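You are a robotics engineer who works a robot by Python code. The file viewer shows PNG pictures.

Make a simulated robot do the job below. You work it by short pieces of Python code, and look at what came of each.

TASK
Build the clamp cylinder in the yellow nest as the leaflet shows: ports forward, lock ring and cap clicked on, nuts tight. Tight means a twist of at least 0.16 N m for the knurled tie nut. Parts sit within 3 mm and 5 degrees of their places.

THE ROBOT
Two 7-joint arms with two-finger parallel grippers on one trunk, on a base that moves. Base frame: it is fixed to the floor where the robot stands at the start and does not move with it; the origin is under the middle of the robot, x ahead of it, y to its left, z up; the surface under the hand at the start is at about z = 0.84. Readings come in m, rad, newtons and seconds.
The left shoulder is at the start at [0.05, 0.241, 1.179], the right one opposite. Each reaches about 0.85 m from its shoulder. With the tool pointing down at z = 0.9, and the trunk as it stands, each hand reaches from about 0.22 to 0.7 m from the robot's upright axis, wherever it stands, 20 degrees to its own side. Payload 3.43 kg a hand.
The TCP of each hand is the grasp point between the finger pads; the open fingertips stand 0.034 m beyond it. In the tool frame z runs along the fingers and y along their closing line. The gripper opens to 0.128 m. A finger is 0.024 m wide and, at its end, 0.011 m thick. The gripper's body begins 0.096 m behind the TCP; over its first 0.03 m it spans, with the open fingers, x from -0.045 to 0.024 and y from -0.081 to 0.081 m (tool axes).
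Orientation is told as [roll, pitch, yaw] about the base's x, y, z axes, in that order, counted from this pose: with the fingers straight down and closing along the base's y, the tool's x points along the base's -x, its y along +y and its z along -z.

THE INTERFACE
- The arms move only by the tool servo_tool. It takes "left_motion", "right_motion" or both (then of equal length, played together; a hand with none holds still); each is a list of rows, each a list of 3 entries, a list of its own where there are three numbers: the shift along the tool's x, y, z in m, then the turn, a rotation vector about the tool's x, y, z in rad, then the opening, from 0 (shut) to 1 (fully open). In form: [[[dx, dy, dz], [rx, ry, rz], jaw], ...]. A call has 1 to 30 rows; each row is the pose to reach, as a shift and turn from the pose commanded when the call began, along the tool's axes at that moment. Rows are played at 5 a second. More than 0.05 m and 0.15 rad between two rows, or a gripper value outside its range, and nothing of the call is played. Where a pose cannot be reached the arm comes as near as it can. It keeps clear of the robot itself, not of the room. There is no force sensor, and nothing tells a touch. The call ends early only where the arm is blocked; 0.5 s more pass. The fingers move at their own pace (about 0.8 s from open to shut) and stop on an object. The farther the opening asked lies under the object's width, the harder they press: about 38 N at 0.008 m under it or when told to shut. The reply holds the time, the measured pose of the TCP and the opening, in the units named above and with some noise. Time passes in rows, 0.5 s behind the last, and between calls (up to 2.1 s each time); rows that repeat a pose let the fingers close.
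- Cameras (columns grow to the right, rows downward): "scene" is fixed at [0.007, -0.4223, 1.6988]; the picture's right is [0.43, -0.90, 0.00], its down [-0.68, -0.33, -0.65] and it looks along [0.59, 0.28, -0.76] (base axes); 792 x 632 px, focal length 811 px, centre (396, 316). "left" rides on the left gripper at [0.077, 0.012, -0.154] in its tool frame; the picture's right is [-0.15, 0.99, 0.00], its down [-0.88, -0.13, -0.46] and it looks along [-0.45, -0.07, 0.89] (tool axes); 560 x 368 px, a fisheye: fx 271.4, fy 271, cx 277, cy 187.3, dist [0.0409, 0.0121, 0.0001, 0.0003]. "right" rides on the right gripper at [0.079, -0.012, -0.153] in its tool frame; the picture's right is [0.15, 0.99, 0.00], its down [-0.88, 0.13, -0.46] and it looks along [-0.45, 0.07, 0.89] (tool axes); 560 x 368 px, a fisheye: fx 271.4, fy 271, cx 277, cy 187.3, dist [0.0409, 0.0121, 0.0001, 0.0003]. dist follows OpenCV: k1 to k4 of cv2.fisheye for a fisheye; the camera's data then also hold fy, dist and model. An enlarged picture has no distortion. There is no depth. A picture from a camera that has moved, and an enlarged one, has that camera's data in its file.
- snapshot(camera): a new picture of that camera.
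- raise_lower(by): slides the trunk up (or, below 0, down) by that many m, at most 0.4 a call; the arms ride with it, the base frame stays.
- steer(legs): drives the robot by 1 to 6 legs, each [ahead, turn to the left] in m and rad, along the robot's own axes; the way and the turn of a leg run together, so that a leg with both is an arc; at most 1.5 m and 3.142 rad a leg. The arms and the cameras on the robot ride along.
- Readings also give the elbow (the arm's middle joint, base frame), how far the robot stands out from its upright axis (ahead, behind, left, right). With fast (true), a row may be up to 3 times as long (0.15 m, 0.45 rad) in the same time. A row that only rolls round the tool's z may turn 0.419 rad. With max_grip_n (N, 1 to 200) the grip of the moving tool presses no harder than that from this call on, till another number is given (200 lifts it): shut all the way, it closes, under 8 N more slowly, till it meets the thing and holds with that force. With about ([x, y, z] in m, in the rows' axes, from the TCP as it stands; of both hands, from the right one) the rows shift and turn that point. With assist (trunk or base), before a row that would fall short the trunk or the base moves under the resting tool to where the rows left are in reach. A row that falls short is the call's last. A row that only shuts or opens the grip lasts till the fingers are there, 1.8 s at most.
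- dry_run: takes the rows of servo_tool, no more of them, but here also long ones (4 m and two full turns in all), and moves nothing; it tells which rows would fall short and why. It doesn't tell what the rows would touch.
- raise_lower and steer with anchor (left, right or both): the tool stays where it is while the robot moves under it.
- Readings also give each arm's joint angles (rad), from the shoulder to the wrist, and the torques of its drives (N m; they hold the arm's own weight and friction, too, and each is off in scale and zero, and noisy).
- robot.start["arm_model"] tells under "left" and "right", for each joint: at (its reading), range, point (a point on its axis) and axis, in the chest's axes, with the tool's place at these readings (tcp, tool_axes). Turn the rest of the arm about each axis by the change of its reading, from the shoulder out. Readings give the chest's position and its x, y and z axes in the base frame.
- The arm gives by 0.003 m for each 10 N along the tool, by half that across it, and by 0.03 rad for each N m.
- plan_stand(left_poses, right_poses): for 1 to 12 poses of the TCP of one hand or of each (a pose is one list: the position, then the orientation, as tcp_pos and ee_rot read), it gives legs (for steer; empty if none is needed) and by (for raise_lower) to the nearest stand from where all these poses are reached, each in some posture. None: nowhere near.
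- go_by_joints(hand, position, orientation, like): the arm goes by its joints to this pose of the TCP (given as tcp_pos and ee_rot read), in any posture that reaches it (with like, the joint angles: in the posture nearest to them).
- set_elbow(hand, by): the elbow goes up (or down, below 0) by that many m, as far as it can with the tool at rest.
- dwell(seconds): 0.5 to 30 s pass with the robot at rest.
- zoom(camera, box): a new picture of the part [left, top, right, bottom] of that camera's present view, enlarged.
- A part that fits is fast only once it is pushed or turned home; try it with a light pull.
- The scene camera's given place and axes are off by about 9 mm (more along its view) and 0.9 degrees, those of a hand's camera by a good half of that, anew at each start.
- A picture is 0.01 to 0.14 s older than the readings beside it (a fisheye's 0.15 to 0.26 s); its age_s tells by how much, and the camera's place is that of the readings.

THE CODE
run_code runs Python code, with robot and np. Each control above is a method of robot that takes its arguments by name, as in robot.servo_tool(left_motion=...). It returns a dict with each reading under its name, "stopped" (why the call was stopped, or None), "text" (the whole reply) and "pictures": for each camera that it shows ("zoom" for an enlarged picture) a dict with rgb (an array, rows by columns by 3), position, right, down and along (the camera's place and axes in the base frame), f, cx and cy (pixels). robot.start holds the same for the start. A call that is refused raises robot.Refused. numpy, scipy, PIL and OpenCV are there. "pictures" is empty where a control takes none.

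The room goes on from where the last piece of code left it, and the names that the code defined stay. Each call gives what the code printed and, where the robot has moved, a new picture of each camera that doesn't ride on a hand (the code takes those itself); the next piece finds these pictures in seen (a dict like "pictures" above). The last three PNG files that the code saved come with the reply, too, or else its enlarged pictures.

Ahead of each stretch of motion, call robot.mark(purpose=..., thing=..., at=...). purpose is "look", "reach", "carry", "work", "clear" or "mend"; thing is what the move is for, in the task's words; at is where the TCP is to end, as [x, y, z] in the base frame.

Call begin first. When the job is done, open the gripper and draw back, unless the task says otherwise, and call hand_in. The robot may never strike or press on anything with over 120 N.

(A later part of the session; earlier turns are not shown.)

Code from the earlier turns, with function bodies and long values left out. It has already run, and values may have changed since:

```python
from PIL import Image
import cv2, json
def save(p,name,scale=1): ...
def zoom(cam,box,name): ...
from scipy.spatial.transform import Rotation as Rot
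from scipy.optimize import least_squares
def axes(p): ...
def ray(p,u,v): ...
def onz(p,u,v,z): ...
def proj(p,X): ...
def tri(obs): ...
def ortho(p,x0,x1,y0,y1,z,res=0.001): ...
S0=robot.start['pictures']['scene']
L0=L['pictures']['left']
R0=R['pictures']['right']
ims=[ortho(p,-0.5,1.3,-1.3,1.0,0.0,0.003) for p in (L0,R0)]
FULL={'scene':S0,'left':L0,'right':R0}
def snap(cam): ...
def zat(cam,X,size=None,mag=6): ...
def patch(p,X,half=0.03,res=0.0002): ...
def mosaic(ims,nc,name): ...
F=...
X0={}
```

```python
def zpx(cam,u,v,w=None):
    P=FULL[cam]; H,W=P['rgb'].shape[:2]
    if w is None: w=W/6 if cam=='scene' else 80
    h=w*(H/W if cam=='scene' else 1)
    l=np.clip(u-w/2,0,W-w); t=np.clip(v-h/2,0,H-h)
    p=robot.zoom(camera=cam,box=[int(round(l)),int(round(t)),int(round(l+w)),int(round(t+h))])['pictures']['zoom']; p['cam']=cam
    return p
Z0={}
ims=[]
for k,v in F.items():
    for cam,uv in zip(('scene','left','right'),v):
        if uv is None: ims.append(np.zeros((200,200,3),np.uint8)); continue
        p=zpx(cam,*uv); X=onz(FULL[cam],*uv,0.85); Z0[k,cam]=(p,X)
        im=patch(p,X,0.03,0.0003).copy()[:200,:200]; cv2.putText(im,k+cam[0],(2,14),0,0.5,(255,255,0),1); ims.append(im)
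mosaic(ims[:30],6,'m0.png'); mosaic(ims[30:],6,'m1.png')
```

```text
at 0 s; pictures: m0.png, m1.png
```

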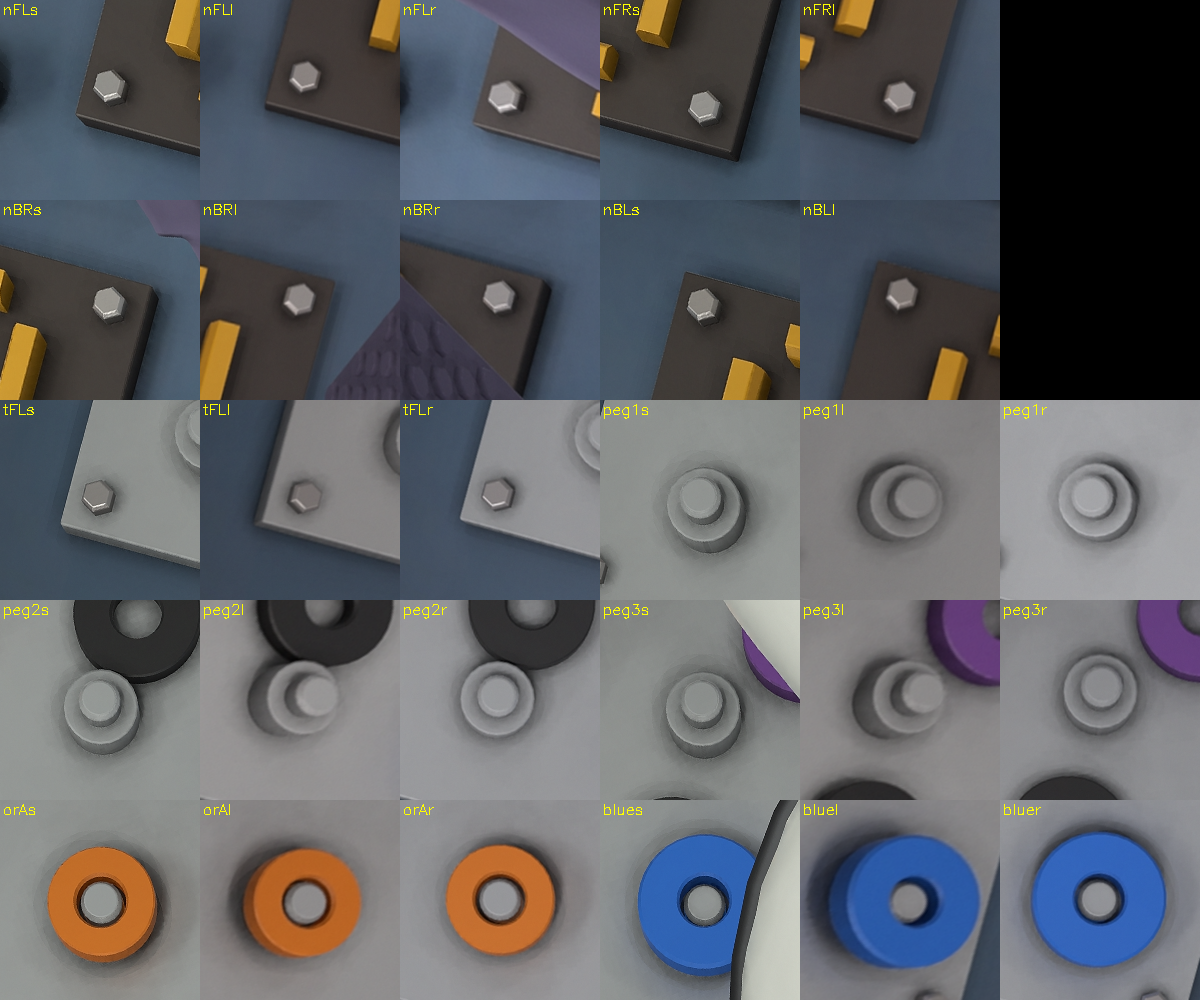

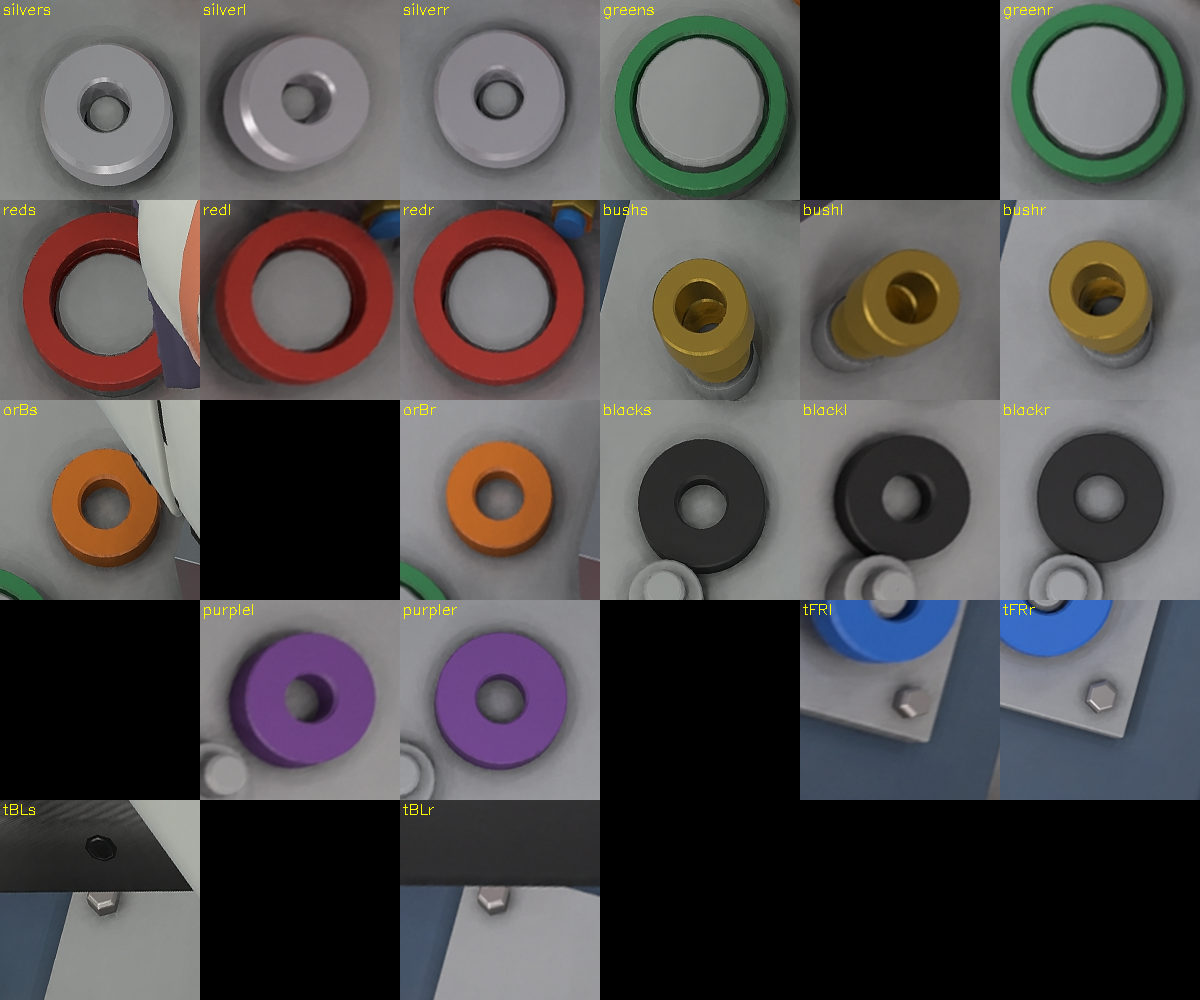

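```python
PK={'nFL':((107,85),(105,76),(103,96)),'nFR':((103,105),(99,95),None),'nBR':((108,101),(100,97),(98,95)),'nBL':((102,103),(102,92),None),
'tFL':((97,95),(107,95),(96,93)),'peg1':((100,97),(114,98),(92,95)),'peg2':((99,101),(116,98),(97,96)),'peg3':((102,102),(122,91),(100,87)),
'orA':((101,102),(106,103),(99,99)),'blue':((104,106),(107,102),(98,99)),'silver':((104,104),(110,95),(99,94)),'green':((99,99),None,(96,91)),
'red':((105,103),(101,100),(99,101)),'bush':((100,105),(112,97),(98,88)),'orB':((104,103),None,(99,95)),'black':((101,102),(106,97),(100,97)),
'purple':(None,(111,96),(100,97)),'tFR':(None,(112,101),(101,95))}
OBS=[]  # (feature, cam, view id, raw position, raw axes, direction in camera, sigma_angle)
def rawpose(p):
    return p.get('pos0',np.array(p['position'])), p.get('ax0',axes(p))
def addobs(k,p,u,v,sig=0.0002):
    x=(u-p['cx'])/p['f']; y=(v-p['cy'])/p.get('fy',p['f'])
    if p.get('model')=='fisheye': x,y=cv2.fisheye.undistortPoints(np.array([[[x,y]]],float),np.eye(3),np.array(p['dist'],float))[0,0]
    d=np.array([x,y,1.]); d/=np.linalg.norm(d); o,A=rawpose(p)
    vid=(p['cam'],)+tuple(np.round(o,4))
    OBS.append(dict(k=k,cam=p['cam'],vid=vid,o=o,A=A,d=d,sig=sig))
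def p2w(X,c,r,half=0.03,res=0.0003): return np.array([X[0]+half-r*res,X[1]+half-c*res,X[2]])
for k,v in PK.items():
    for cam,cr in zip(('scene','left','right'),v):
        if cr is None: continue
        p,X=Z0[k,cam]; addobs(k,p,*proj(p,p2w(X,*cr))[0],sig=0.0003)
CAL={c:np.zeros(6) for c in('scene','left','right')}
PRI={'scene':np.array([.0045,.0045,.008,.009,.009,.009]),'left':np.array([.003]*3+[.005]*3),'right':np.array([.003]*3+[.005]*3)}
SAMEZ=[['nFL','nFR','nBR','nBL'],['tFL','tFR','tBL','tBR'],['peg1','peg2','peg3']]
PTS={k:X0[k]*[1,1,0]+[0,0,0.85] for k in PK}
FIXED={}  # feature -> (X, sigma)
VIEW={}
def BA(vs=(0.0003,0.001),verbose=True):
    ks=sorted({o['k'] for o in OBS}); vids=sorted({o['vid'] for o in OBS if o['cam']!='scene'}); cams=['scene','left','right']
    ki=np.array([ks.index(o['k']) for o in OBS]); ci=np.array([cams.index(o['cam']) for o in OBS]); vi=np.array([vids.index(o['vid']) if o['cam']!='scene' else len(vids) for o in OBS])
    O=np.array([o['o'] for o in OBS]); A=np.array([o['A'] for o in OBS]); D=np.array([o['d'] for o in OBS]); sg=np.array([o['sig'] for o in OBS])
    x0=np.concatenate([CAL[c] for c in cams]+[VIEW.get(v,np.zeros(6)) for v in vids]+[PTS[k] for k in ks]); nv=len(vids)
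    def geo(x):
        C=x[:18].reshape(3,6); V=np.vstack([x[18:18+6*nv].reshape(-1,6),np.zeros(6)]); P=x[18+6*nv:].reshape(-1,3)
        c=C[ci]+V[vi]; o=O+np.einsum('nij,nj->ni',A,c[:,:3]); d=np.einsum('nij,nj->ni',A,Rot.from_rotvec(c[:,3:]).apply(D))
        return C,V,P,np.cross(P[ki]-o,d)
    def res(x):
        C,V,P,e=geo(x); r=[(e/sg[:,None]).ravel()]+[C[i]/PRI[c] for i,c in enumerate(cams)]+[(V[:-1]/np.repeat(vs,3)).ravel()]
        for g in SAMEZ:
            z=np.array([P[ks.index(k),2] for k in g if k in ks]); r.append((z-z.mean())/0.0001)
        for k,(X,s) in FIXED.items():
            if k in ks: r.append((P[ks.index(k)]-X)/s)
        r.append((P-np.array([PTS[k] for k in ks])).ravel()/0.2)
        return np.concatenate(r)
    s=least_squares(res,x0,x_scale=0.001,loss='soft_l1',f_scale=2.5); C,V,P,e=geo(s.x)
    cov=np.linalg.pinv(s.jac.T@s.jac); sd=np.sqrt(np.diag(cov))
    for i,c in enumerate(cams): CAL[c]=C[i].copy()
    for i,v in enumerate(vids): VIEW[v]=V[i].copy()
    for i,k in enumerate(ks): PTS[k]=P[i].copy()
    en=np.linalg.norm(e,axis=1)
    if verbose:
        for i,c in enumerate(cams): print(c,np.round(C[i]*1000,1),'+-',np.round(sd[6*i:6*i+6]*1000,1))
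        print('rms mm',1000*np.sqrt((en**2).mean()),'worst',[(OBS[i]['k'],OBS[i]['cam'],round(en[i]*1000,2)) for i in np.argsort(-en)[:5]])
    if verbose==2:
        for i,k in enumerate(ks): print(k,P[i],np.round(sd[18+6*nv+3*i:21+6*nv+3*i]*1000,1))
        for i,v in enumerate(vids): print(v[0],np.array(v[1:]),np.round(V[i]*1000,1))
def cal(p,view=True):
    o,A=rawpose(p); q=dict(p); q['pos0']=o; q['ax0']=A; c=CAL[p['cam']].copy()
    if view: c=c+VIEW.get((p['cam'],)+tuple(np.round(o,4)),0)
    B=A@Rot.from_rotvec(c[3:]).as_matrix(); q['position']=o+A@c[:3]; q['right'],q['down'],q['along']=B.T; return q
for c in FULL: FULL[c]['cam']=c
BA(verbose=2)
a=zpx('scene',395,350); b=zpx('scene',200,255); save(a,'z0.png'); save(b,'z1.png')
ims=[zpx('left',195,175)['rgb'],zpx('left',372,150)['rgb'],zpx('right',192,143)['rgb'],zpx('right',375,172)['rgb']]
mosaic(ims,2,'m0.png')
```

```text
scene [ -2.   -0.9   5.3  -5.7 -15.2   8.7] +- [3.  3.2 5.4 3.3 3.4 3.2]
left [ 0.  -1.3 -2.7  1.6 -4.   0.9] +- [2.8 2.4 2.4 3.5 3.1 3.1]
right [-1.8  1.   2.1 -2.3 -8.4 -4. ] +- [2.5 2.3 2.3 3.7 3.2 3.3]
rms mm 0.253486096341367 worst [('red', 'right', np.float64(0.61)), ('red', 'scene', np.float64(0.54)), ('silver', 'right', np.float64(0.52)), ('blue', 'scene', np.float64(0.46)), ('peg2', 'left', np.float64(0.42))]
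black [ 0.4516 -0.3375  0.8507] [2.9 3.1 4.9]
blue [ 0.4048 -0.3926  0.8576] [2.8 3.4 4.8]
bush [ 0.531  -0.2162  0.8743] [3.2 2.6 4.7]
green [ 0.5973 -0.2415  0.8644] [5.  2.9 7. ]
nBL [0.6208 0.0383 0.8492] [3.9 3.  5. ]
nBR [ 0.5897 -0.077   0.8492] [3.6 2.6 5. ]
nFL [0.534  0.0621 0.8492] [3.3 3.  5. ]
nFR [ 0.5028 -0.0532  0.8491] [3.1 2.5 5. ]
orA [ 0.4404 -0.2616  0.8577] [2.8 2.7 4.7]
orB [ 0.6499 -0.2774  0.8507] [5.5 3.  7. ]
peg1 [ 0.4584 -0.1963  0.8571] [2.8 2.5 4.8]
peg2 [ 0.4223 -0.3271  0.8572] [2.8 3.  4.8]
peg3 [ 0.4949 -0.3468  0.8571] [3.1 3.2 4.8]
purple [ 0.5197 -0.3773  0.8527] [3.3 3.4 4.9]
red [ 0.5814 -0.3123  0.8593] [3.6 3.1 4.9]
silver [ 0.513  -0.2815  0.8626] [3.1 2.8 4.8]
tFL [ 0.4426 -0.1609  0.8486] [2.8 2.4 4.8]
tFR [ 0.3744 -0.4109  0.8485] [2.7 3.5 4.8]
left [0.3548 0.0861 1.2897] [ 0.  -0.  -0.   0.1 -0.2  0. ]
right [ 0.3267 -0.3067  1.305 ] [-0.   0.   0.  -0.1 -0.3 -0.2]
at 0 s; pictures: z0.png, z1.png, m0.png
```

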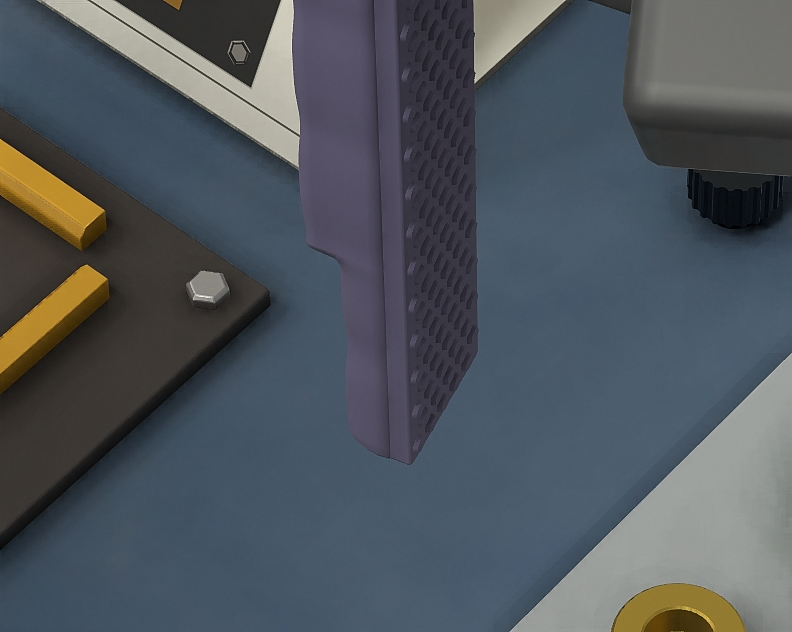

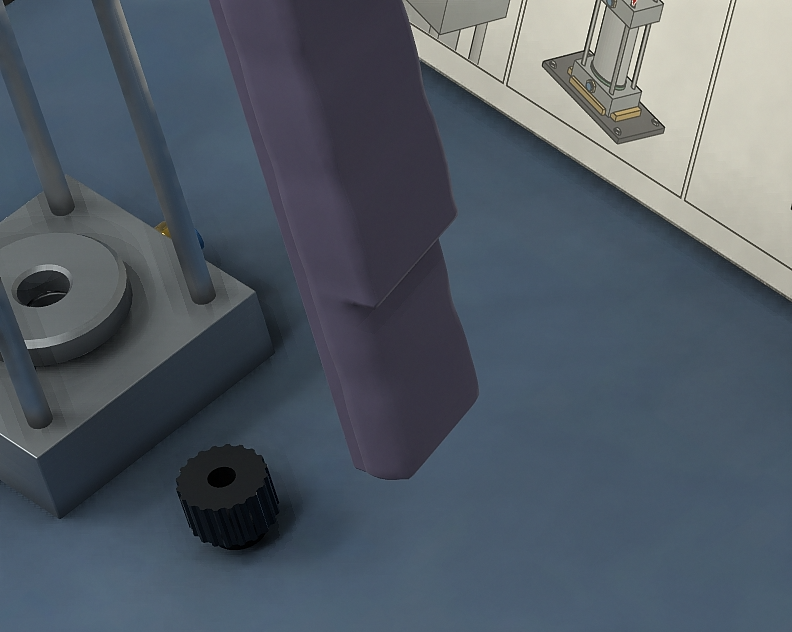

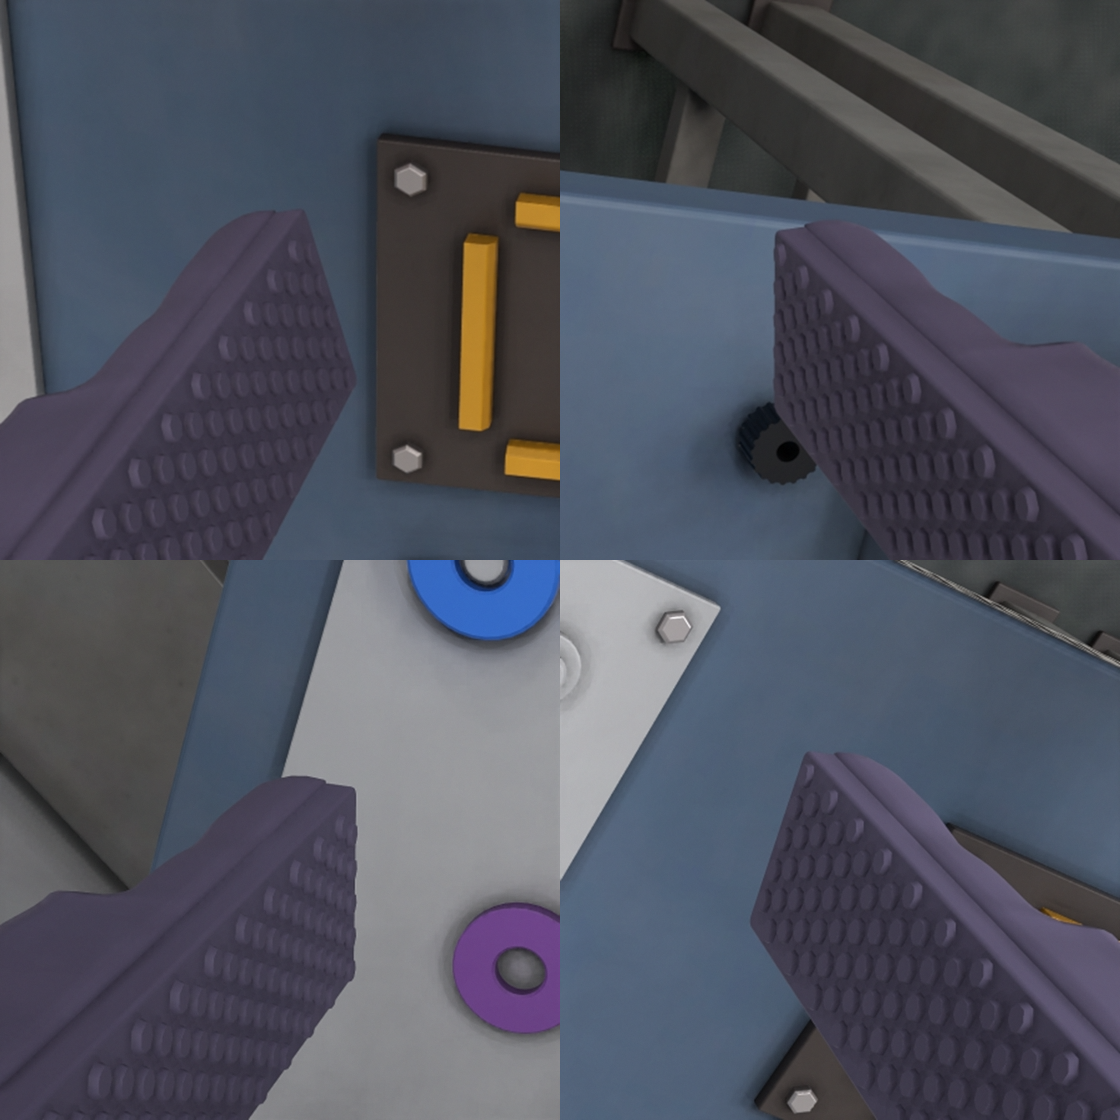

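```python
FT=dict(sR=a,sL=b)
FT['l1']=zpx('left',195,175);FT['l2']=zpx('left',372,150);FT['r1']=zpx('right',192,143);FT['r2']=zpx('right',375,172)
pb=robot.zoom(camera='scene',box=[70,170,230,300])['pictures']['zoom']; pb['cam']='scene'
pr=zpx('right',500,240,w=110); save(pr,'z0.png',2)
pl=zpx('left',70,240,w=100); save(pl,'z1.png',2)
pr2=zpx('right',210,210,w=110); save(pr2,'z2.png',2)
S=cal(pb)
for n,uv in dict(c1=(192,428),c2=(347,529),c3=(524,392),c4=(369,296)).items(): print(n,onz(S,*uv,0.87))
print('bottom',onz(S,365,579,0.84),onz(S,539,440,0.84),onz(S,212,478,0.84))
print('nutA',onz(S,497,544,0.862))
```

```text
c1 [0.5627 0.3197 0.87  ]
c2 [0.5488 0.2526 0.87  ]
c3 [0.6162 0.2389 0.87  ]
c4 [0.6305 0.3064 0.87  ]
bottom [0.5541 0.2596 0.84  ] [0.6231 0.2464 0.84  ] [0.5684 0.3274 0.84  ]
nutA [0.5674 0.2156 0.862 ]
at 0 s; pictures: z0.png, z1.png, z2.png
```

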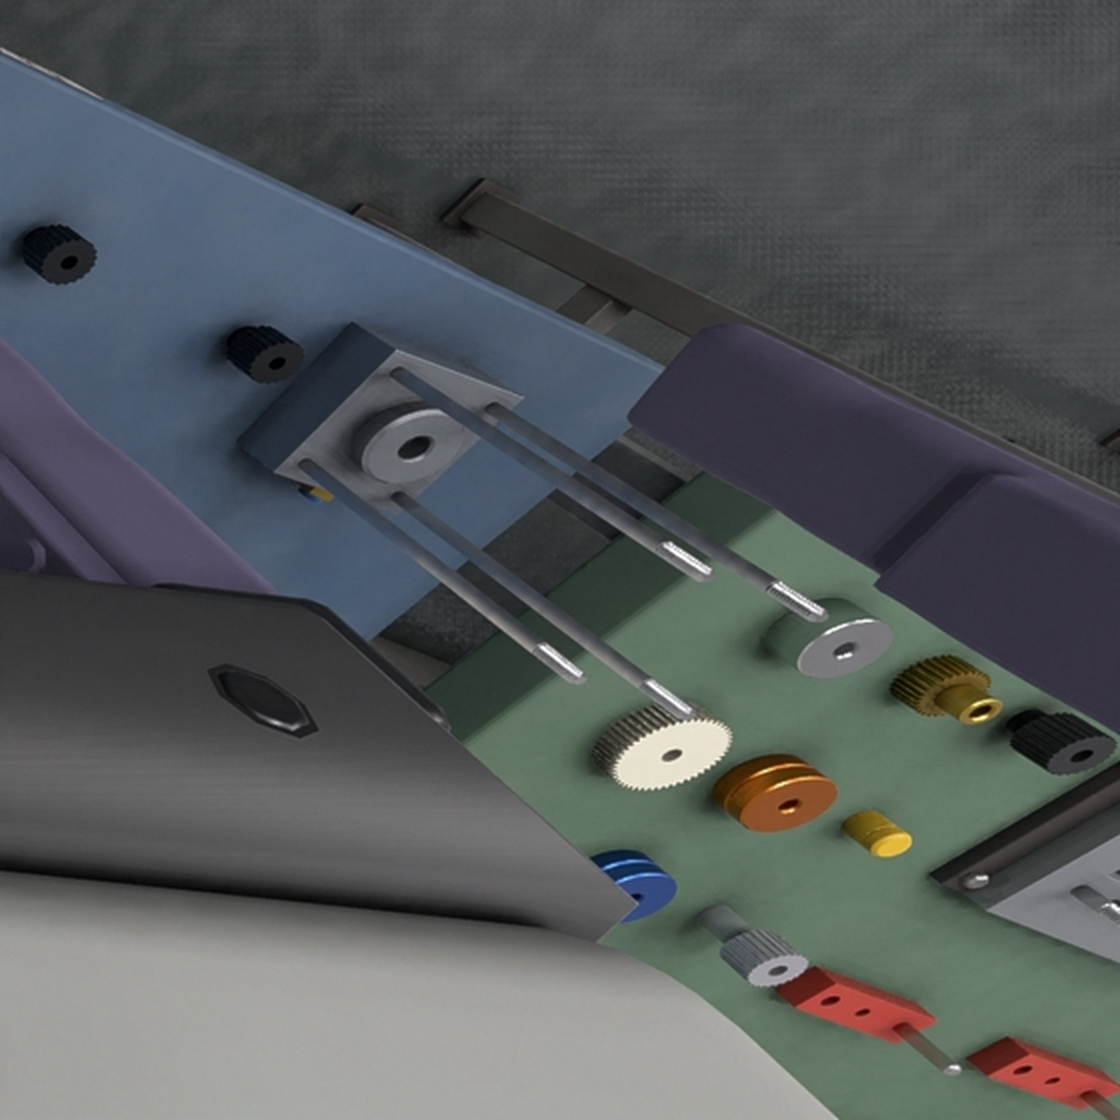

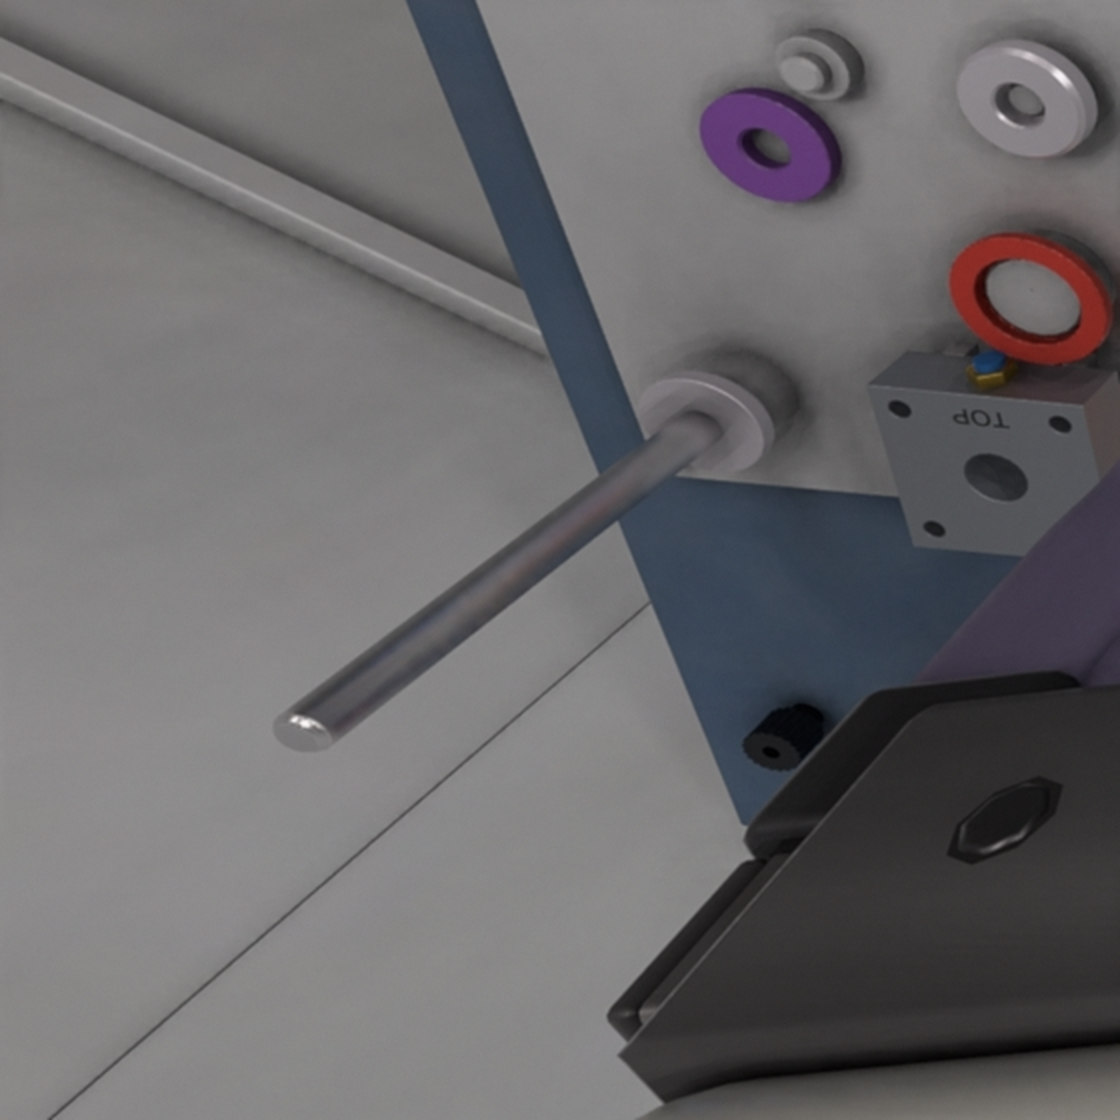

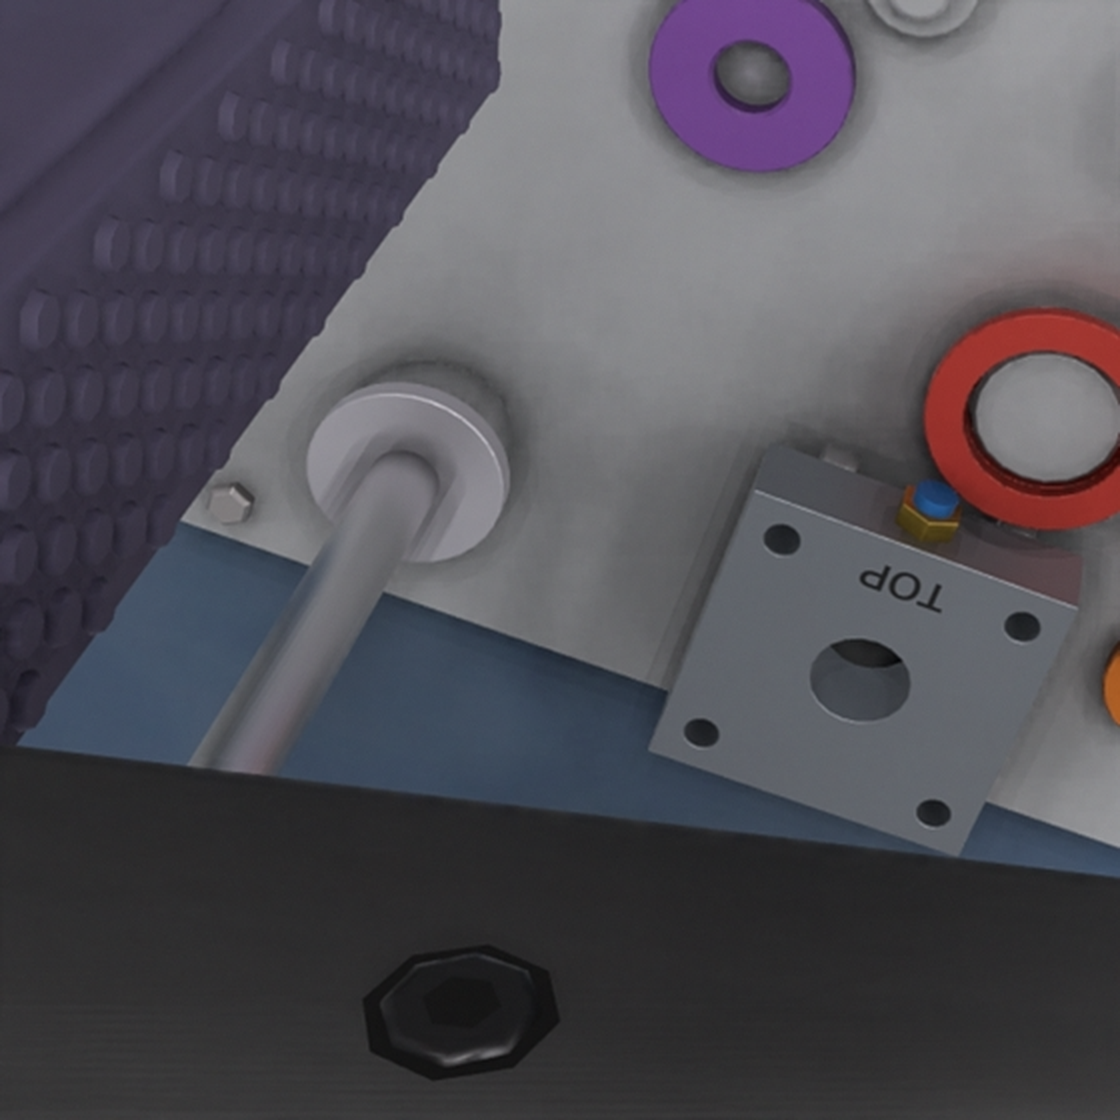

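```python
def add(k,lst,z=0.87,sig=0.0004):
    for p,u,v in lst: addobs(k,p,u,v,sig)
    if k not in PTS:
        PTS[k]=tri([(cal(p),u,v) for p,u,v in lst])[0] if len(lst)>1 else onz(cal(lst[0][0]),*lst[0][1:],z)
h=lambda u,v:(u/2,v/2)
pt=robot.zoom(camera='scene',box=[600,240,792,400])['pictures']['zoom']; pt['cam']='scene'
add('bc1',[(pb,192,428),(pr,*h(524,398))]); add('bc2',[(pb,347,529),(pr,*h(396,349))]); add('bc3',[(pb,524,392),(pr,*h(274,473))])
add('bhole',[(pb,352,388),(pr,*h(414,447))])
add('tipFR',[(pb,235,197),(pr,*h(707,575))],sig=0.0007); add('tipBR',[(pb,383,96),(pr,*h(579,678))],sig=0.0007)
add('nutA',[(pb,497,544),(pr,*h(277,363)),(FT['l2'],228,451)])
add('nutD',[(pt,529,443),(pl,*h(771,751))])
add('hFR',[(pl,*h(899,408)),(pr2,*h(782,539))]); add('hFL',[(pl,*h(1060,424)),(pr2,*h(1022,626))]); add('hBR',[(pl,*h(934,528)),(pr2,*h(701,732))]); add('hC',[(pl,*h(996,477)),(pr2,*h(860,679))])
add('flange',[(pl,*h(706,424)),(pr2,*h(406,476))],sig=0.001)
SAMEZ+= [['bc1','bc2','bc3'],['hFR','hFL','hBR','hC'],['nutA','nutB','nutC','nutD'],['tipFR','tipBR']]
FIXED['nFL']=(np.array([0.534,0.062,0.849]),np.array([1,1,0.003]))
BA(verbose=2)
def onvert(p,u,v,X):
    d=ray(p,u,v); o=p['position']; t=(np.array(X[:2])-o[:2])@d[:2]/(d[:2]@d[:2]); return o+t*d
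print('rodtop',onvert(cal(pl),*h(302,732),PTS['flange']))
print('nutB',onz(cal(pr),*h(69,262),PTS['nutA'][2]))
print('tube top at z', [onz(cal(pt),243,239,z) for z in (0.92,0.94,0.96)])
print('corner',onz(cal(pt),738,420,0.84), onz(cal(FULL['scene']),60,253,0.84), onz(cal(FULL['right']),202,48,0.84))
print('nutC',onz(cal(FULL['right']),319.5,239,PTS['nutA'][2]))
```

```text
scene [ -0.8  -0.7   5.9  -5.9 -16.9  10.2] +- [2.8 3.  4.5 3.1 2.9 2.8]
left [ 0.4 -2.4 -2.6  0.5 -4.8  1.3] +- [2.5 2.3 2.2 2.9 2.8 3.1]
right [-1.9  1.5  2.2  0.2 -7.2 -2.9] +- [2.3 2.2 2.1 3.4 2.3 3.1]
rms mm 0.2501181328249143 worst [('red', 'right', np.float64(0.64)), ('tipFR', 'right', np.float64(0.53)), ('silver', 'right', np.float64(0.52)), ('red', 'scene', np.float64(0.52)), ('tipFR', 'scene', np.float64(0.47))]
bc1 [0.5674 0.3265 0.8635] [3.5 4.1 2.9]
bc2 [0.5528 0.2586 0.8635] [3.3 3.7 2.9]
bc3 [0.621  0.2448 0.8635] [3.5 3.7 2.9]
bhole [0.594  0.2853 0.8721] [3.5 4.  3.1]
black [ 0.4508 -0.337   0.8509] [2.7 2.6 2.6]
blue [ 0.404  -0.392   0.8578] [2.7 2.7 2.6]
bush [ 0.5302 -0.2159  0.8744] [2.8 2.4 2.5]
flange [ 0.6091 -0.4391  0.8667] [3.5 3.4 3.2]
green [ 0.596  -0.2413  0.865 ] [4.4 2.6 5.4]
hBR [ 0.6576 -0.3757  0.8746] [3.3 2.9 2.5]
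hC [ 0.6394 -0.3437  0.8746] [3.2 2.8 2.5]
hFL [ 0.6213 -0.312   0.8746] [3.1 2.7 2.5]
hFR [ 0.6075 -0.3619  0.8746] [3.1 2.8 2.5]
nBL [0.62   0.0384 0.8495] [3.2 2.7 2.6]
nBR [ 0.5888 -0.0768  0.8495] [3.  2.4 2.6]
nFL [0.5333 0.0623 0.8495] [2.9 2.7 2.6]
nFR [ 0.5021 -0.0529  0.8495] [2.7 2.4 2.6]
nutA [0.5683 0.2178 0.8602] [3.2 3.4 2.7]
nutD [ 0.7655 -0.5109  0.8602] [4.  3.7 2.7]
orA [ 0.4396 -0.2612  0.8578] [2.6 2.4 2.5]
orB [ 0.648  -0.2772  0.8518] [4.8 2.7 5.3]
peg1 [ 0.4577 -0.1959  0.8573] [2.6 2.3 2.5]
peg2 [ 0.4215 -0.3266  0.8573] [2.6 2.5 2.5]
peg3 [ 0.494  -0.3463  0.8573] [2.8 2.6 2.5]
purple [ 0.5187 -0.3768  0.853 ] [2.9 2.8 2.6]
red [ 0.5804 -0.3119  0.8596] [3.  2.6 2.6]
silver [ 0.5121 -0.2811  0.8628] [2.8 2.5 2.5]
tFL [ 0.4419 -0.1605  0.8487] [2.6 2.2 2.6]
tFR [ 0.3736 -0.4103  0.8487] [2.7 2.8 2.6]
tipBR [0.6137 0.2551 0.9806] [3.5 3.9 2.7]
tipFR [0.5631 0.2661 0.9806] [3.3 3.9 2.7]
left [0.3548 0.0861 1.2897] [ 0.  -0.  -0.   0.  -0.2  0.1]
right [ 0.3267 -0.3067  1.305 ] [-0.   0.   0.   0.  -0.2 -0.1]
rodtop [ 0.6085 -0.4393  0.9981]
nutB [0.5349 0.1079 0.8602]
tube top at z [array([ 0.7571, -0.4059,  0.92  ]), array([ 0.7378, -0.4062,  0.94  ]), array([ 0.7186, -0.4066,  0.96  ])]
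corner [ 0.8228 -0.5742  0.84  ] [0.5611 0.4203 0.84  ] [ 0.3265 -0.4372  0.84  ]
nutC [ 0.6605 -0.1741  0.8602]
at 0 s; pictures: 095_zoom.png
```

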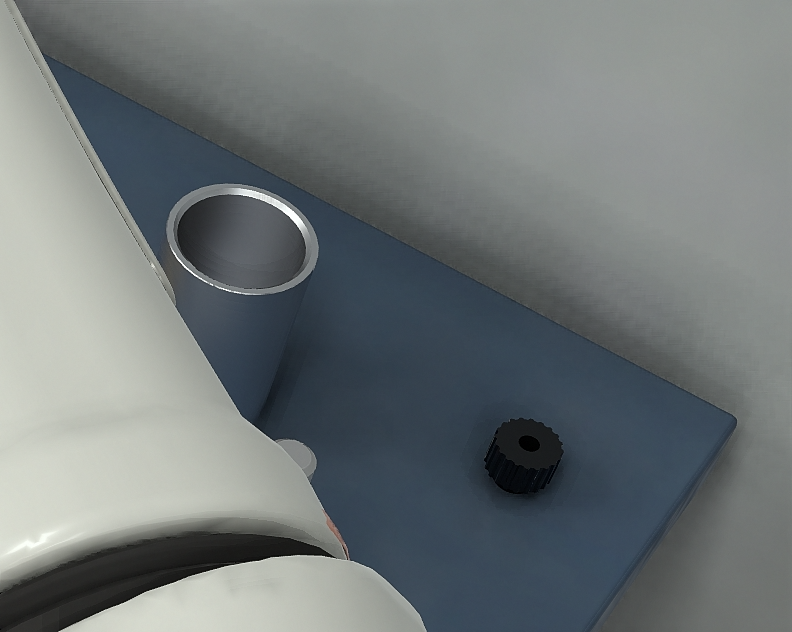

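```python
PHI=np.arctan2(*( (PTS['nBL']+PTS['nBR']-PTS['nFL']-PTS['nFR'])[1::-1])); print('bench yaw',np.degrees(PHI))
NC=(PTS['nBL']+PTS['nBR']+PTS['nFL']+PTS['nFR'])/4; print(NC)
def show(r): print(r['text'])
Lp=[[0.594,0.285,0.89,0,0,PHI],[NC[0],NC[1],0.895,0,0,PHI],[NC[0],NC[1],1.06,0,0,PHI],[0.568,0.218,0.88,0,0,PHI]]
Rp=[[NC[0],NC[1],0.90,0,0,PHI],[NC[0],NC[1],1.14,0,0,PHI],[0.404,-0.392,0.88,0,0,PHI],[0.609,-0.439,1.06,0,0,PHI],[0.648,-0.277,0.88,0,0,PHI]]
for extra in ([],[[0.75,-0.406,0.92,0,0,PHI],[0.75,-0.406,1.0,0,0,PHI]],[[0.7655,-0.511,0.88,0,0,PHI],[0.7655,-0.511,0.95,0,0,PHI]]):
    try: show(robot.plan_stand(left_poses=Lp,right_poses=Rp+extra))
    except Exception as e: print(e)
try: show(robot.plan_stand(right_poses=[[0.7655,-0.511,0.88,0,0,PHI],[0.7655,-0.511,0.95,0,0,PHI]]))
except Exception as e: print(e)
a=zpx('scene',90,540,w=260); save(a,'z0.png')
a=zpx('scene',180,430,w=260); save(a,'z1.png')
a=zpx('left',140,70,w=160); save(a,'z2.png')
```

```text
bench yaw -15.373740974137094
[ 0.561  -0.0073  0.8495]
legs: [[0.0, 0.321], [0.2372, 0.0], [0.0, -0.321]]
by: 0.0
legs: [[0.0, 0.244], [0.3092, 0.0], [0.0, -0.244]]
by: 0.0
legs: [[0.0, 0.244], [0.3092, 0.0], [0.0, -0.244]]
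by: 0.0
legs: [[0.0, -0.321], [0.2372, 0.0], [0.0, 0.583]]
by: 0.0
at 0 s; pictures: scene, z0.png, z1.png, z2.png
```

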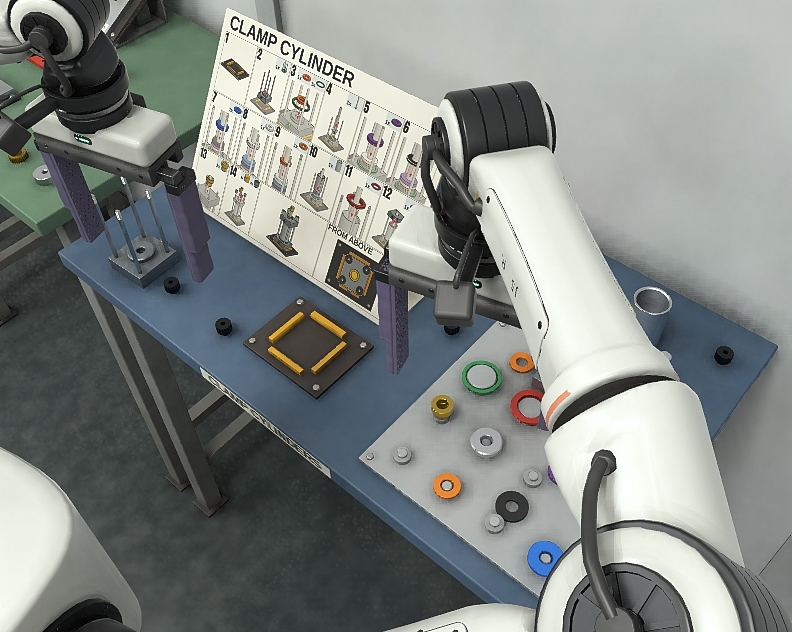

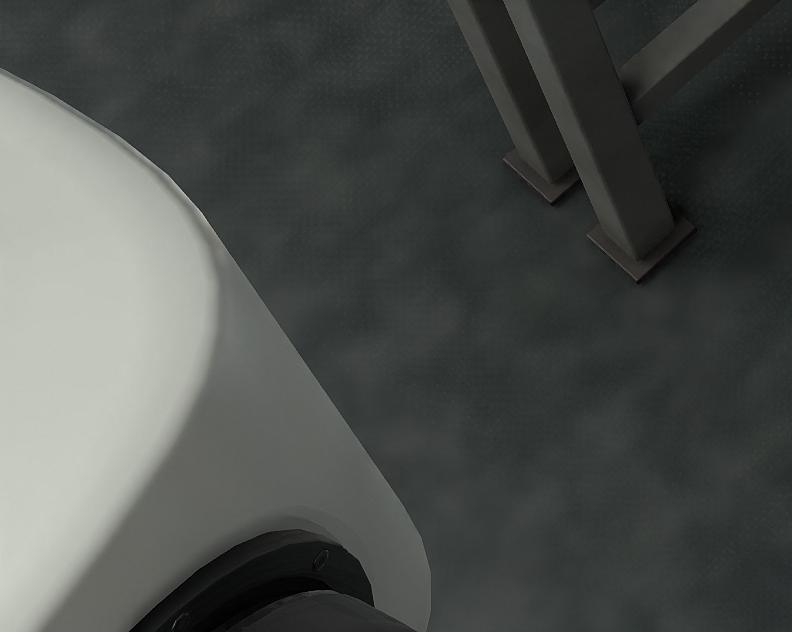

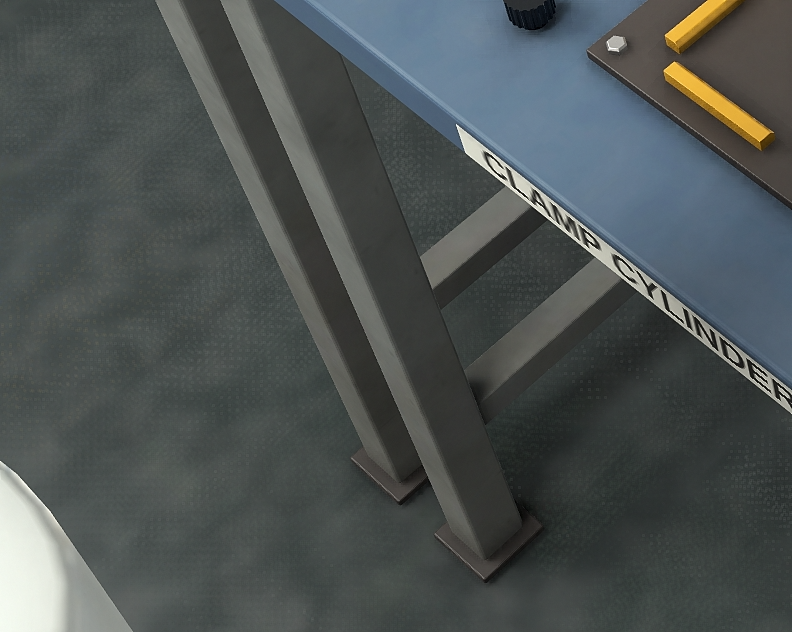

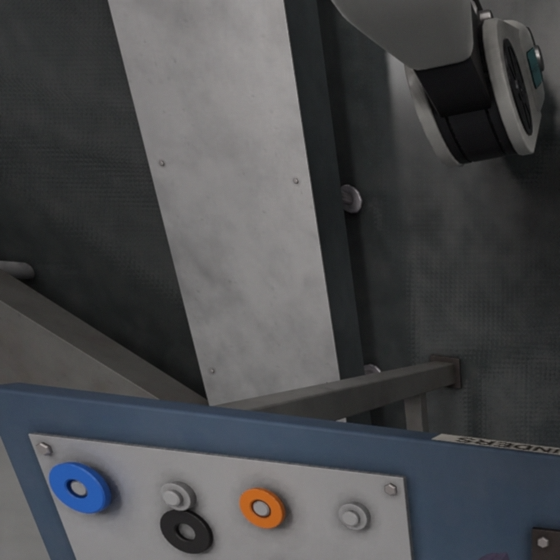

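```python
AM=robot.start['arm_model']; RD=np.diag([-1.,1,-1])
def Rof(rpy): return Rot.from_euler('xyz',rpy).as_matrix()@RD
def rpyof(R): return Rot.from_matrix(R@RD).as_euler('xyz')
def rod(a,t):
    K=np.array([[0,-a[2],a[1]],[a[2],0,-a[0]],[-a[1],a[0],0]]); return np.eye(3)+np.sin(t)*K+(1-np.cos(t))*K@K
def fk(hand,q,full=False):
    m=AM[hand]; R=np.eye(3); t=np.zeros(3); P=[];A=[]
    for i in range(7):
        a=np.array(m['axis'][i]); a/=np.linalg.norm(a); p=np.array(m['point'][i]); P.append(R@p+t); A.append(R@a)
        Ri=rod(a,q[i]-m['at'][i]); t=R@(p-Ri@p)+t; R=R@Ri
    X=R@np.array(m['tcp'])+t; RR=R@np.array(m['tool_axes']).T
    return (X,RR,np.array(P),np.array(A)) if full else (X,RR)
def ik(hand,X,R,q0,it=80,mar=0.03,center=0.0):
    rg=np.array(AM[hand]['range']); q=np.array(q0,float)
    for k in range(it):
        x,r,P,A=fk(hand,q,True); e=np.r_[X-x,0.3*Rot.from_matrix(R@r.T).as_rotvec()]
        J=np.vstack([np.cross(A,x-P).T,0.3*A.T]); 
        w=np.ones(7)
        for _ in range(2):
            Jw=J*w; dq=w*(Jw.T@np.linalg.solve(Jw@Jw.T+1e-4*np.eye(6),e))
            w=np.where(((q<=rg[:,0]+mar)&(dq<0))|((q>=rg[:,1]-mar)&(dq>0)),0,w)
        dq*=min(1,0.3/max(1e-9,np.abs(dq).max())); q=np.clip(q+dq,rg[:,0]+mar,rg[:,1]-mar)
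        if np.linalg.norm(e)<2e-4: break
    return q,np.linalg.norm(e)
def inchest(X,R,st,z=1.1783):
    B=Rot.from_euler('z',st[2]).as_matrix(); return B.T@(np.array(X)-[st[0],st[1],z]),B.T@R
T={'nestLo':[*NC[:2],0.90],'nestHi':[*NC[:2],1.14],'blue':[0.404,-0.392,0.88],'rodHi':[0.609,-0.439,1.06],'orB':[0.648,-0.277,0.88],'tube':[0.75,-0.406,0.93],'tubeHi':[0.75,-0.406,1.02],'nutD':[0.7655,-0.511,0.885]}
for st in [(0.2,0,0),(0.22,-0.03,-0.15),(0.22,-0.06,-0.27),(0.25,-0.03,-0.15),(0.25,0,0),(0.24,-0.06,-0.15)]:
    print(st,'edge gap',round(0.428-(st[0]*np.cos(PHI)+st[1]*np.sin(PHI)),3))
    for k,X in T.items():
        q,e=ik('right',*inchest(X,Rof([0,0,PHI]),st),AM['right']['at']); print('   ',k,np.round(q,2),round(e,4))
```

```text
(0.2, 0, 0) edge gap 0.235
    nestLo [-1.12  2.54  1.05  2.21 -1.43  0.97 -1.39] 0.1048
    nestHi [-1.01  2.54  1.59  1.9  -1.06  1.52 -1.36] 0.1103
    blue [-0.67  0.85  0.71  2.48 -1.98  1.94 -2.51] 0.0087
    rodHi [-0.47  1.95  0.58  1.73 -1.23  1.59 -2.52] 0.0001
    orB [-1.03  2.41  0.61  1.83 -1.27  0.95 -2.07] 0.0001
    tube [-1.12  2.39  0.67  1.2  -1.02  1.19 -2.68] 0.0
    tubeHi [-0.98  2.39  0.73  1.16 -1.01  1.4  -2.69] 0.0
    nutD [-1.12  2.42  0.34  1.04 -0.75  1.01 -2.97] 0.0302
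(0.22, -0.03, -0.15) edge gap 0.208
    nestLo [-1.12  2.54  1.1   2.28 -1.43  0.9  -1.46] 0.1647
    nestHi [-0.99  2.54  1.64  1.85 -1.12  1.41 -1.25] 0.239
    blue [-0.5   1.32  0.29  2.48 -1.85  1.62 -2.21] 0.0157
    rodHi [-0.65  2.21  0.69  1.73 -1.09  1.44 -2.49] 0.0
    orB [-1.12  2.54  0.8   1.84 -1.31  0.97 -2.01] 0.0203
    tube [-1.12  2.54  0.74  1.31 -1.04  1.13 -2.58] 0.023
    tubeHi [-1.12  2.54  1.    1.17 -1.12  1.44 -2.59] 0.0069
    nutD [-1.12  2.54  0.44  1.15 -0.79  0.97 -2.92] 0.0447
(0.22, -0.06, -0.27) edge gap 0.2
    nestLo [-1.12  2.54  1.13  2.25 -1.32  0.82 -1.67] 0.2204
    nestHi [-0.97  2.54  1.66  1.83 -1.17  1.32 -1.19] 0.3328
    blue [-0.82  2.07  0.43  2.48 -1.71  1.04 -1.89] 0.0068
    rodHi [-0.77  2.44  0.79  1.65 -0.99  1.37 -2.49] 0.0
    orB [-1.12  2.54  0.89  1.92 -1.34  0.94 -2.01] 0.0768
    tube [-1.12  2.54  0.88  1.48 -1.15  1.07 -2.47] 0.075
    tubeHi [-1.12  2.54  1.1   1.37 -1.18  1.33 -2.48] 0.0599
    nutD [-1.12  2.54  0.65  1.31 -1.    0.94 -2.75] 0.0853
(0.25, -0.03, -0.15) edge gap 0.179
    nestLo [-1.12  2.54  1.11  2.34 -1.45  0.91 -1.39] 0.1599
    nestHi [-0.94  2.54  1.64  1.91 -1.08  1.38 -1.21] 0.2336
    blue [-0.54  1.09  0.41  2.48 -1.9   1.81 -2.36] 0.034
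    rodHi [-0.56  2.12  0.67  1.85 -1.12  1.48 -2.45] 0.0
    orB [-1.12  2.54  0.79  1.91 -1.35  0.98 -1.93] 0.0059
    tube [-1.12  2.54  0.74  1.34 -1.04  1.15 -2.56] 0.001
    tubeHi [-0.98  2.54  0.79  1.3  -0.99  1.34 -2.59] 0.0
    nutD [-1.12  2.54  0.42  1.16 -0.77  0.98 -2.93] 0.0228
(0.25, 0, 0) edge gap 0.187
    nestLo [-1.12  2.54  1.07  2.32 -1.47  0.97 -1.27] 0.1007
    nestHi [-1.12  2.54  1.79  1.96 -1.11  1.63 -1.13] 0.1306
    blue [-0.9   0.75  0.91  2.48 -1.93  1.87 -2.66] 0.0333
    rodHi [-0.27  1.75  0.53  1.91 -1.32  1.75 -2.44] 0.0
    orB [-0.95  2.32  0.55  2.03 -1.38  0.93 -1.94] 0.0001
    tube [-1.    2.24  0.64  1.47 -1.15  1.17 -2.55] 0.0
    tubeHi [-0.83  2.25  0.67  1.44 -1.09  1.38 -2.58] 0.0001
    nutD [-1.12  2.29  0.44  1.11 -0.88  1.07 -2.97] 0.0008
(0.24, -0.06, -0.15) edge gap 0.181
    nestLo [-1.12  2.54  1.13  2.33 -1.44  0.88 -1.4 ] 0.1847
    nestHi [-0.94  2.54  1.64  1.88 -1.11  1.34 -1.16] 0.2736
    blue [-0.52  1.69  0.14  2.48 -1.73  1.28 -2.06] 0.0407
    rodHi [-0.6   2.2   0.7   1.86 -1.08  1.43 -2.38] 0.0002
    orB [-1.12  2.54  0.83  1.94 -1.36  0.97 -1.89] 0.0269
    tube [-1.12  2.54  0.79  1.41 -1.09  1.14 -2.47] 0.0148
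    tubeHi [-1.1   2.54  1.02  1.28 -1.13  1.43 -2.48] 0.0
    nutD [-1.12  2.54  0.49  1.22 -0.85  0.98 -2.82] 0.0288
at 0 s; pictures: none, as the robot has not moved
```

```python
rng=np.random.default_rng(0)
def sols(hand,X,R,n=40,st=None):
    rg=np.array(AM[hand]['range']); out=[]
    for i in range(n):
        q,e=ik(hand,X,R,rng.uniform(rg[:,0],rg[:,1]),it=60)
        if e<3e-4: out.append((np.minimum(q-rg[:,0],rg[:,1]-q)[:6].min(),q,fk(hand,q,True)[2][3]))
    out.sort(key=lambda t:-t[0]); return out
import time; t0=time.time()
st=(0.24,0.0,-0.1)
for k,X in T.items():
    print(k)
    for m,q,el in sols('right',*inchest(X,Rof([0,0,PHI]),st))[:6]: print('   ',round(m,2),np.round(q,2),np.round(el,2))
print(time.time()-t0)
```

```text
nestLo
    0.35 [ 2.1  -0.05 -2.17  1.92 -1.17  0.87 -1.31] [ 0.32 -0.21  0.15]
    0.35 [ 1.36  0.17 -1.52  1.92 -1.76  1.66 -1.23] [ 0.35 -0.27 -0.06]
    0.35 [ 2.11 -0.05 -2.17  1.92  1.98 -0.86  1.82] [ 0.32 -0.21  0.15]
    0.28 [ 2.2  -0.12 -2.24  1.92  2.11 -0.76  1.75] [ 0.31 -0.19  0.17]
    0.22 [ 1.23  0.15 -1.4   1.92  1.28 -1.79  1.88] [ 0.34 -0.27 -0.1 ]
    0.2 [ 1.21  0.15 -1.39  1.92  1.27 -1.81  1.87] [ 0.34 -0.27 -0.11]
nestHi
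    0.47 [ 2.26  0.17 -1.63  1.72  2.25 -1.54  1.69] [ 0.29 -0.27  0.19]
    0.46 [ 2.51  0.12 -1.89  1.72 -0.65  1.35 -1.64] [ 0.24 -0.26  0.25]
    0.44 [ 2.22  0.17 -1.59  1.72  2.22 -1.57  1.71] [ 0.3  -0.27  0.19]
    0.41 [ 2.48  0.13 -1.86  1.72  2.46 -1.38  1.53] [ 0.25 -0.26  0.24]
    0.31 [ 2.66  0.06 -2.05  1.72 -0.47  1.27 -1.79] [ 0.2  -0.24  0.27]
    0.25 [ 2.72  0.02 -2.12  1.72 -0.39  1.24 -1.86] [ 0.19 -0.23  0.28]
blue
rodHi
    0.5 [-0.43  2.07  0.5   1.8  -1.13  1.49 -2.54] [ 0.13 -0.51  0.13]
    0.48 [-0.41  2.09  0.46  1.8   2.03 -1.47  0.59] [ 0.13 -0.51  0.14]
    0.46 [-0.39  2.11  0.42  1.8   2.05 -1.44  0.58] [ 0.13 -0.5   0.15]
    0.39 [-0.63  1.95  0.8   1.8   1.9  -1.62  0.66] [ 0.14 -0.52  0.1 ]
    0.32 [-0.78  1.91  0.99  1.8  -1.29  1.69 -2.47] [ 0.14 -0.53  0.08]
    0.31 [ 2.44  1.21 -2.25  1.8  -1.27  1.66 -2.48] [ 0.14 -0.53  0.09]
orB
    0.62 [ 1.67  0.88 -1.9   1.89  1.55 -1.31  1.17] [ 0.26 -0.47  0.01]
    0.41 [ 1.23  0.9  -1.35  1.89  1.36 -1.6   1.14] [ 0.25 -0.47 -0.07]
    0.4 [ 1.21  0.89 -1.32  1.89 -1.79  1.61 -2.01] [ 0.25 -0.47 -0.07]
    0.3 [ 1.95  0.78 -2.27  1.89  1.71 -1.09  1.16] [ 0.27 -0.45  0.07]
    0.28 [ 1.03  0.85 -1.09  1.89 -1.88  1.73 -2.04] [ 0.24 -0.46 -0.1 ]
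    0.13 [ 0.85  0.76 -0.84  1.89  1.14 -1.88  1.04] [ 0.23 -0.44 -0.14]
tube
    0.61 [ 1.77  0.83 -1.94  1.3   1.76 -1.39  0.59] [ 0.27 -0.46  0.04]
    0.61 [ 1.78  0.83 -1.95  1.3  -1.37  1.39 -2.55] [ 0.27 -0.46  0.04]
    0.33 [ 1.36  0.84 -1.26  1.3   1.39 -1.68  0.6 ] [ 0.27 -0.46 -0.04]
    0.25 [ 1.25  0.8  -1.06  1.3   1.28 -1.76  0.57] [ 0.27 -0.45 -0.06]
    0.14 [ 1.96 -0.26  2.3   1.3   0.98  1.14  2.55] [ 0.34 -0.18  0.1 ]
    0.12 [ 1.95 -0.28  2.27  1.3   1.02  1.16  2.54] [ 0.34 -0.17  0.1 ]
tubeHi
    0.47 [ 1.98  0.8  -2.    1.26 -1.27  1.53 -2.58] [ 0.26 -0.45  0.08]
    0.35 [ 2.09  0.75 -2.21  1.26 -1.13  1.44 -2.61] [ 0.26 -0.44  0.11]
    0.27 [ 2.13  0.73 -2.3   1.26  2.07 -1.41  0.51] [ 0.26 -0.44  0.12]
    0.14 [ 2.19  0.68 -2.42  1.26 -0.98  1.35 -2.67] [ 0.26 -0.43  0.13]
    0.14 [ 1.5   0.81 -1.19  1.26 -1.72  1.87 -2.55] [ 0.28 -0.45 -0.01]
    0.12 [ 2.2   0.67 -2.45  1.26 -0.96  1.34 -2.67] [ 0.26 -0.42  0.14]
nutD
    0.61 [ 1.55  0.81 -1.77  0.88  1.7  -1.4   0.22] [ 0.28 -0.45 -0.01]
    0.59 [ 1.52  0.82 -1.7   0.88 -1.49  1.42 -2.91] [ 0.28 -0.45 -0.01]
    0.54 [ 1.45  0.82 -1.54  0.88  1.54 -1.47  0.23] [ 0.27 -0.45 -0.03]
    0.4 [ 1.65 -0.    1.99  0.88 -1.91 -1.3  -0.64] [ 0.36 -0.26  0.02]
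    0.38 [ 1.62 -0.02  1.92  0.88  1.3   1.33  2.49] [ 0.36 -0.25  0.01]
    0.38 [ 1.24  0.78 -1.06  0.88 -1.92  1.62 -2.94] [ 0.27 -0.45 -0.07]
14.516226053237915
at 0 s; pictures: none, as the robot has not moved
```

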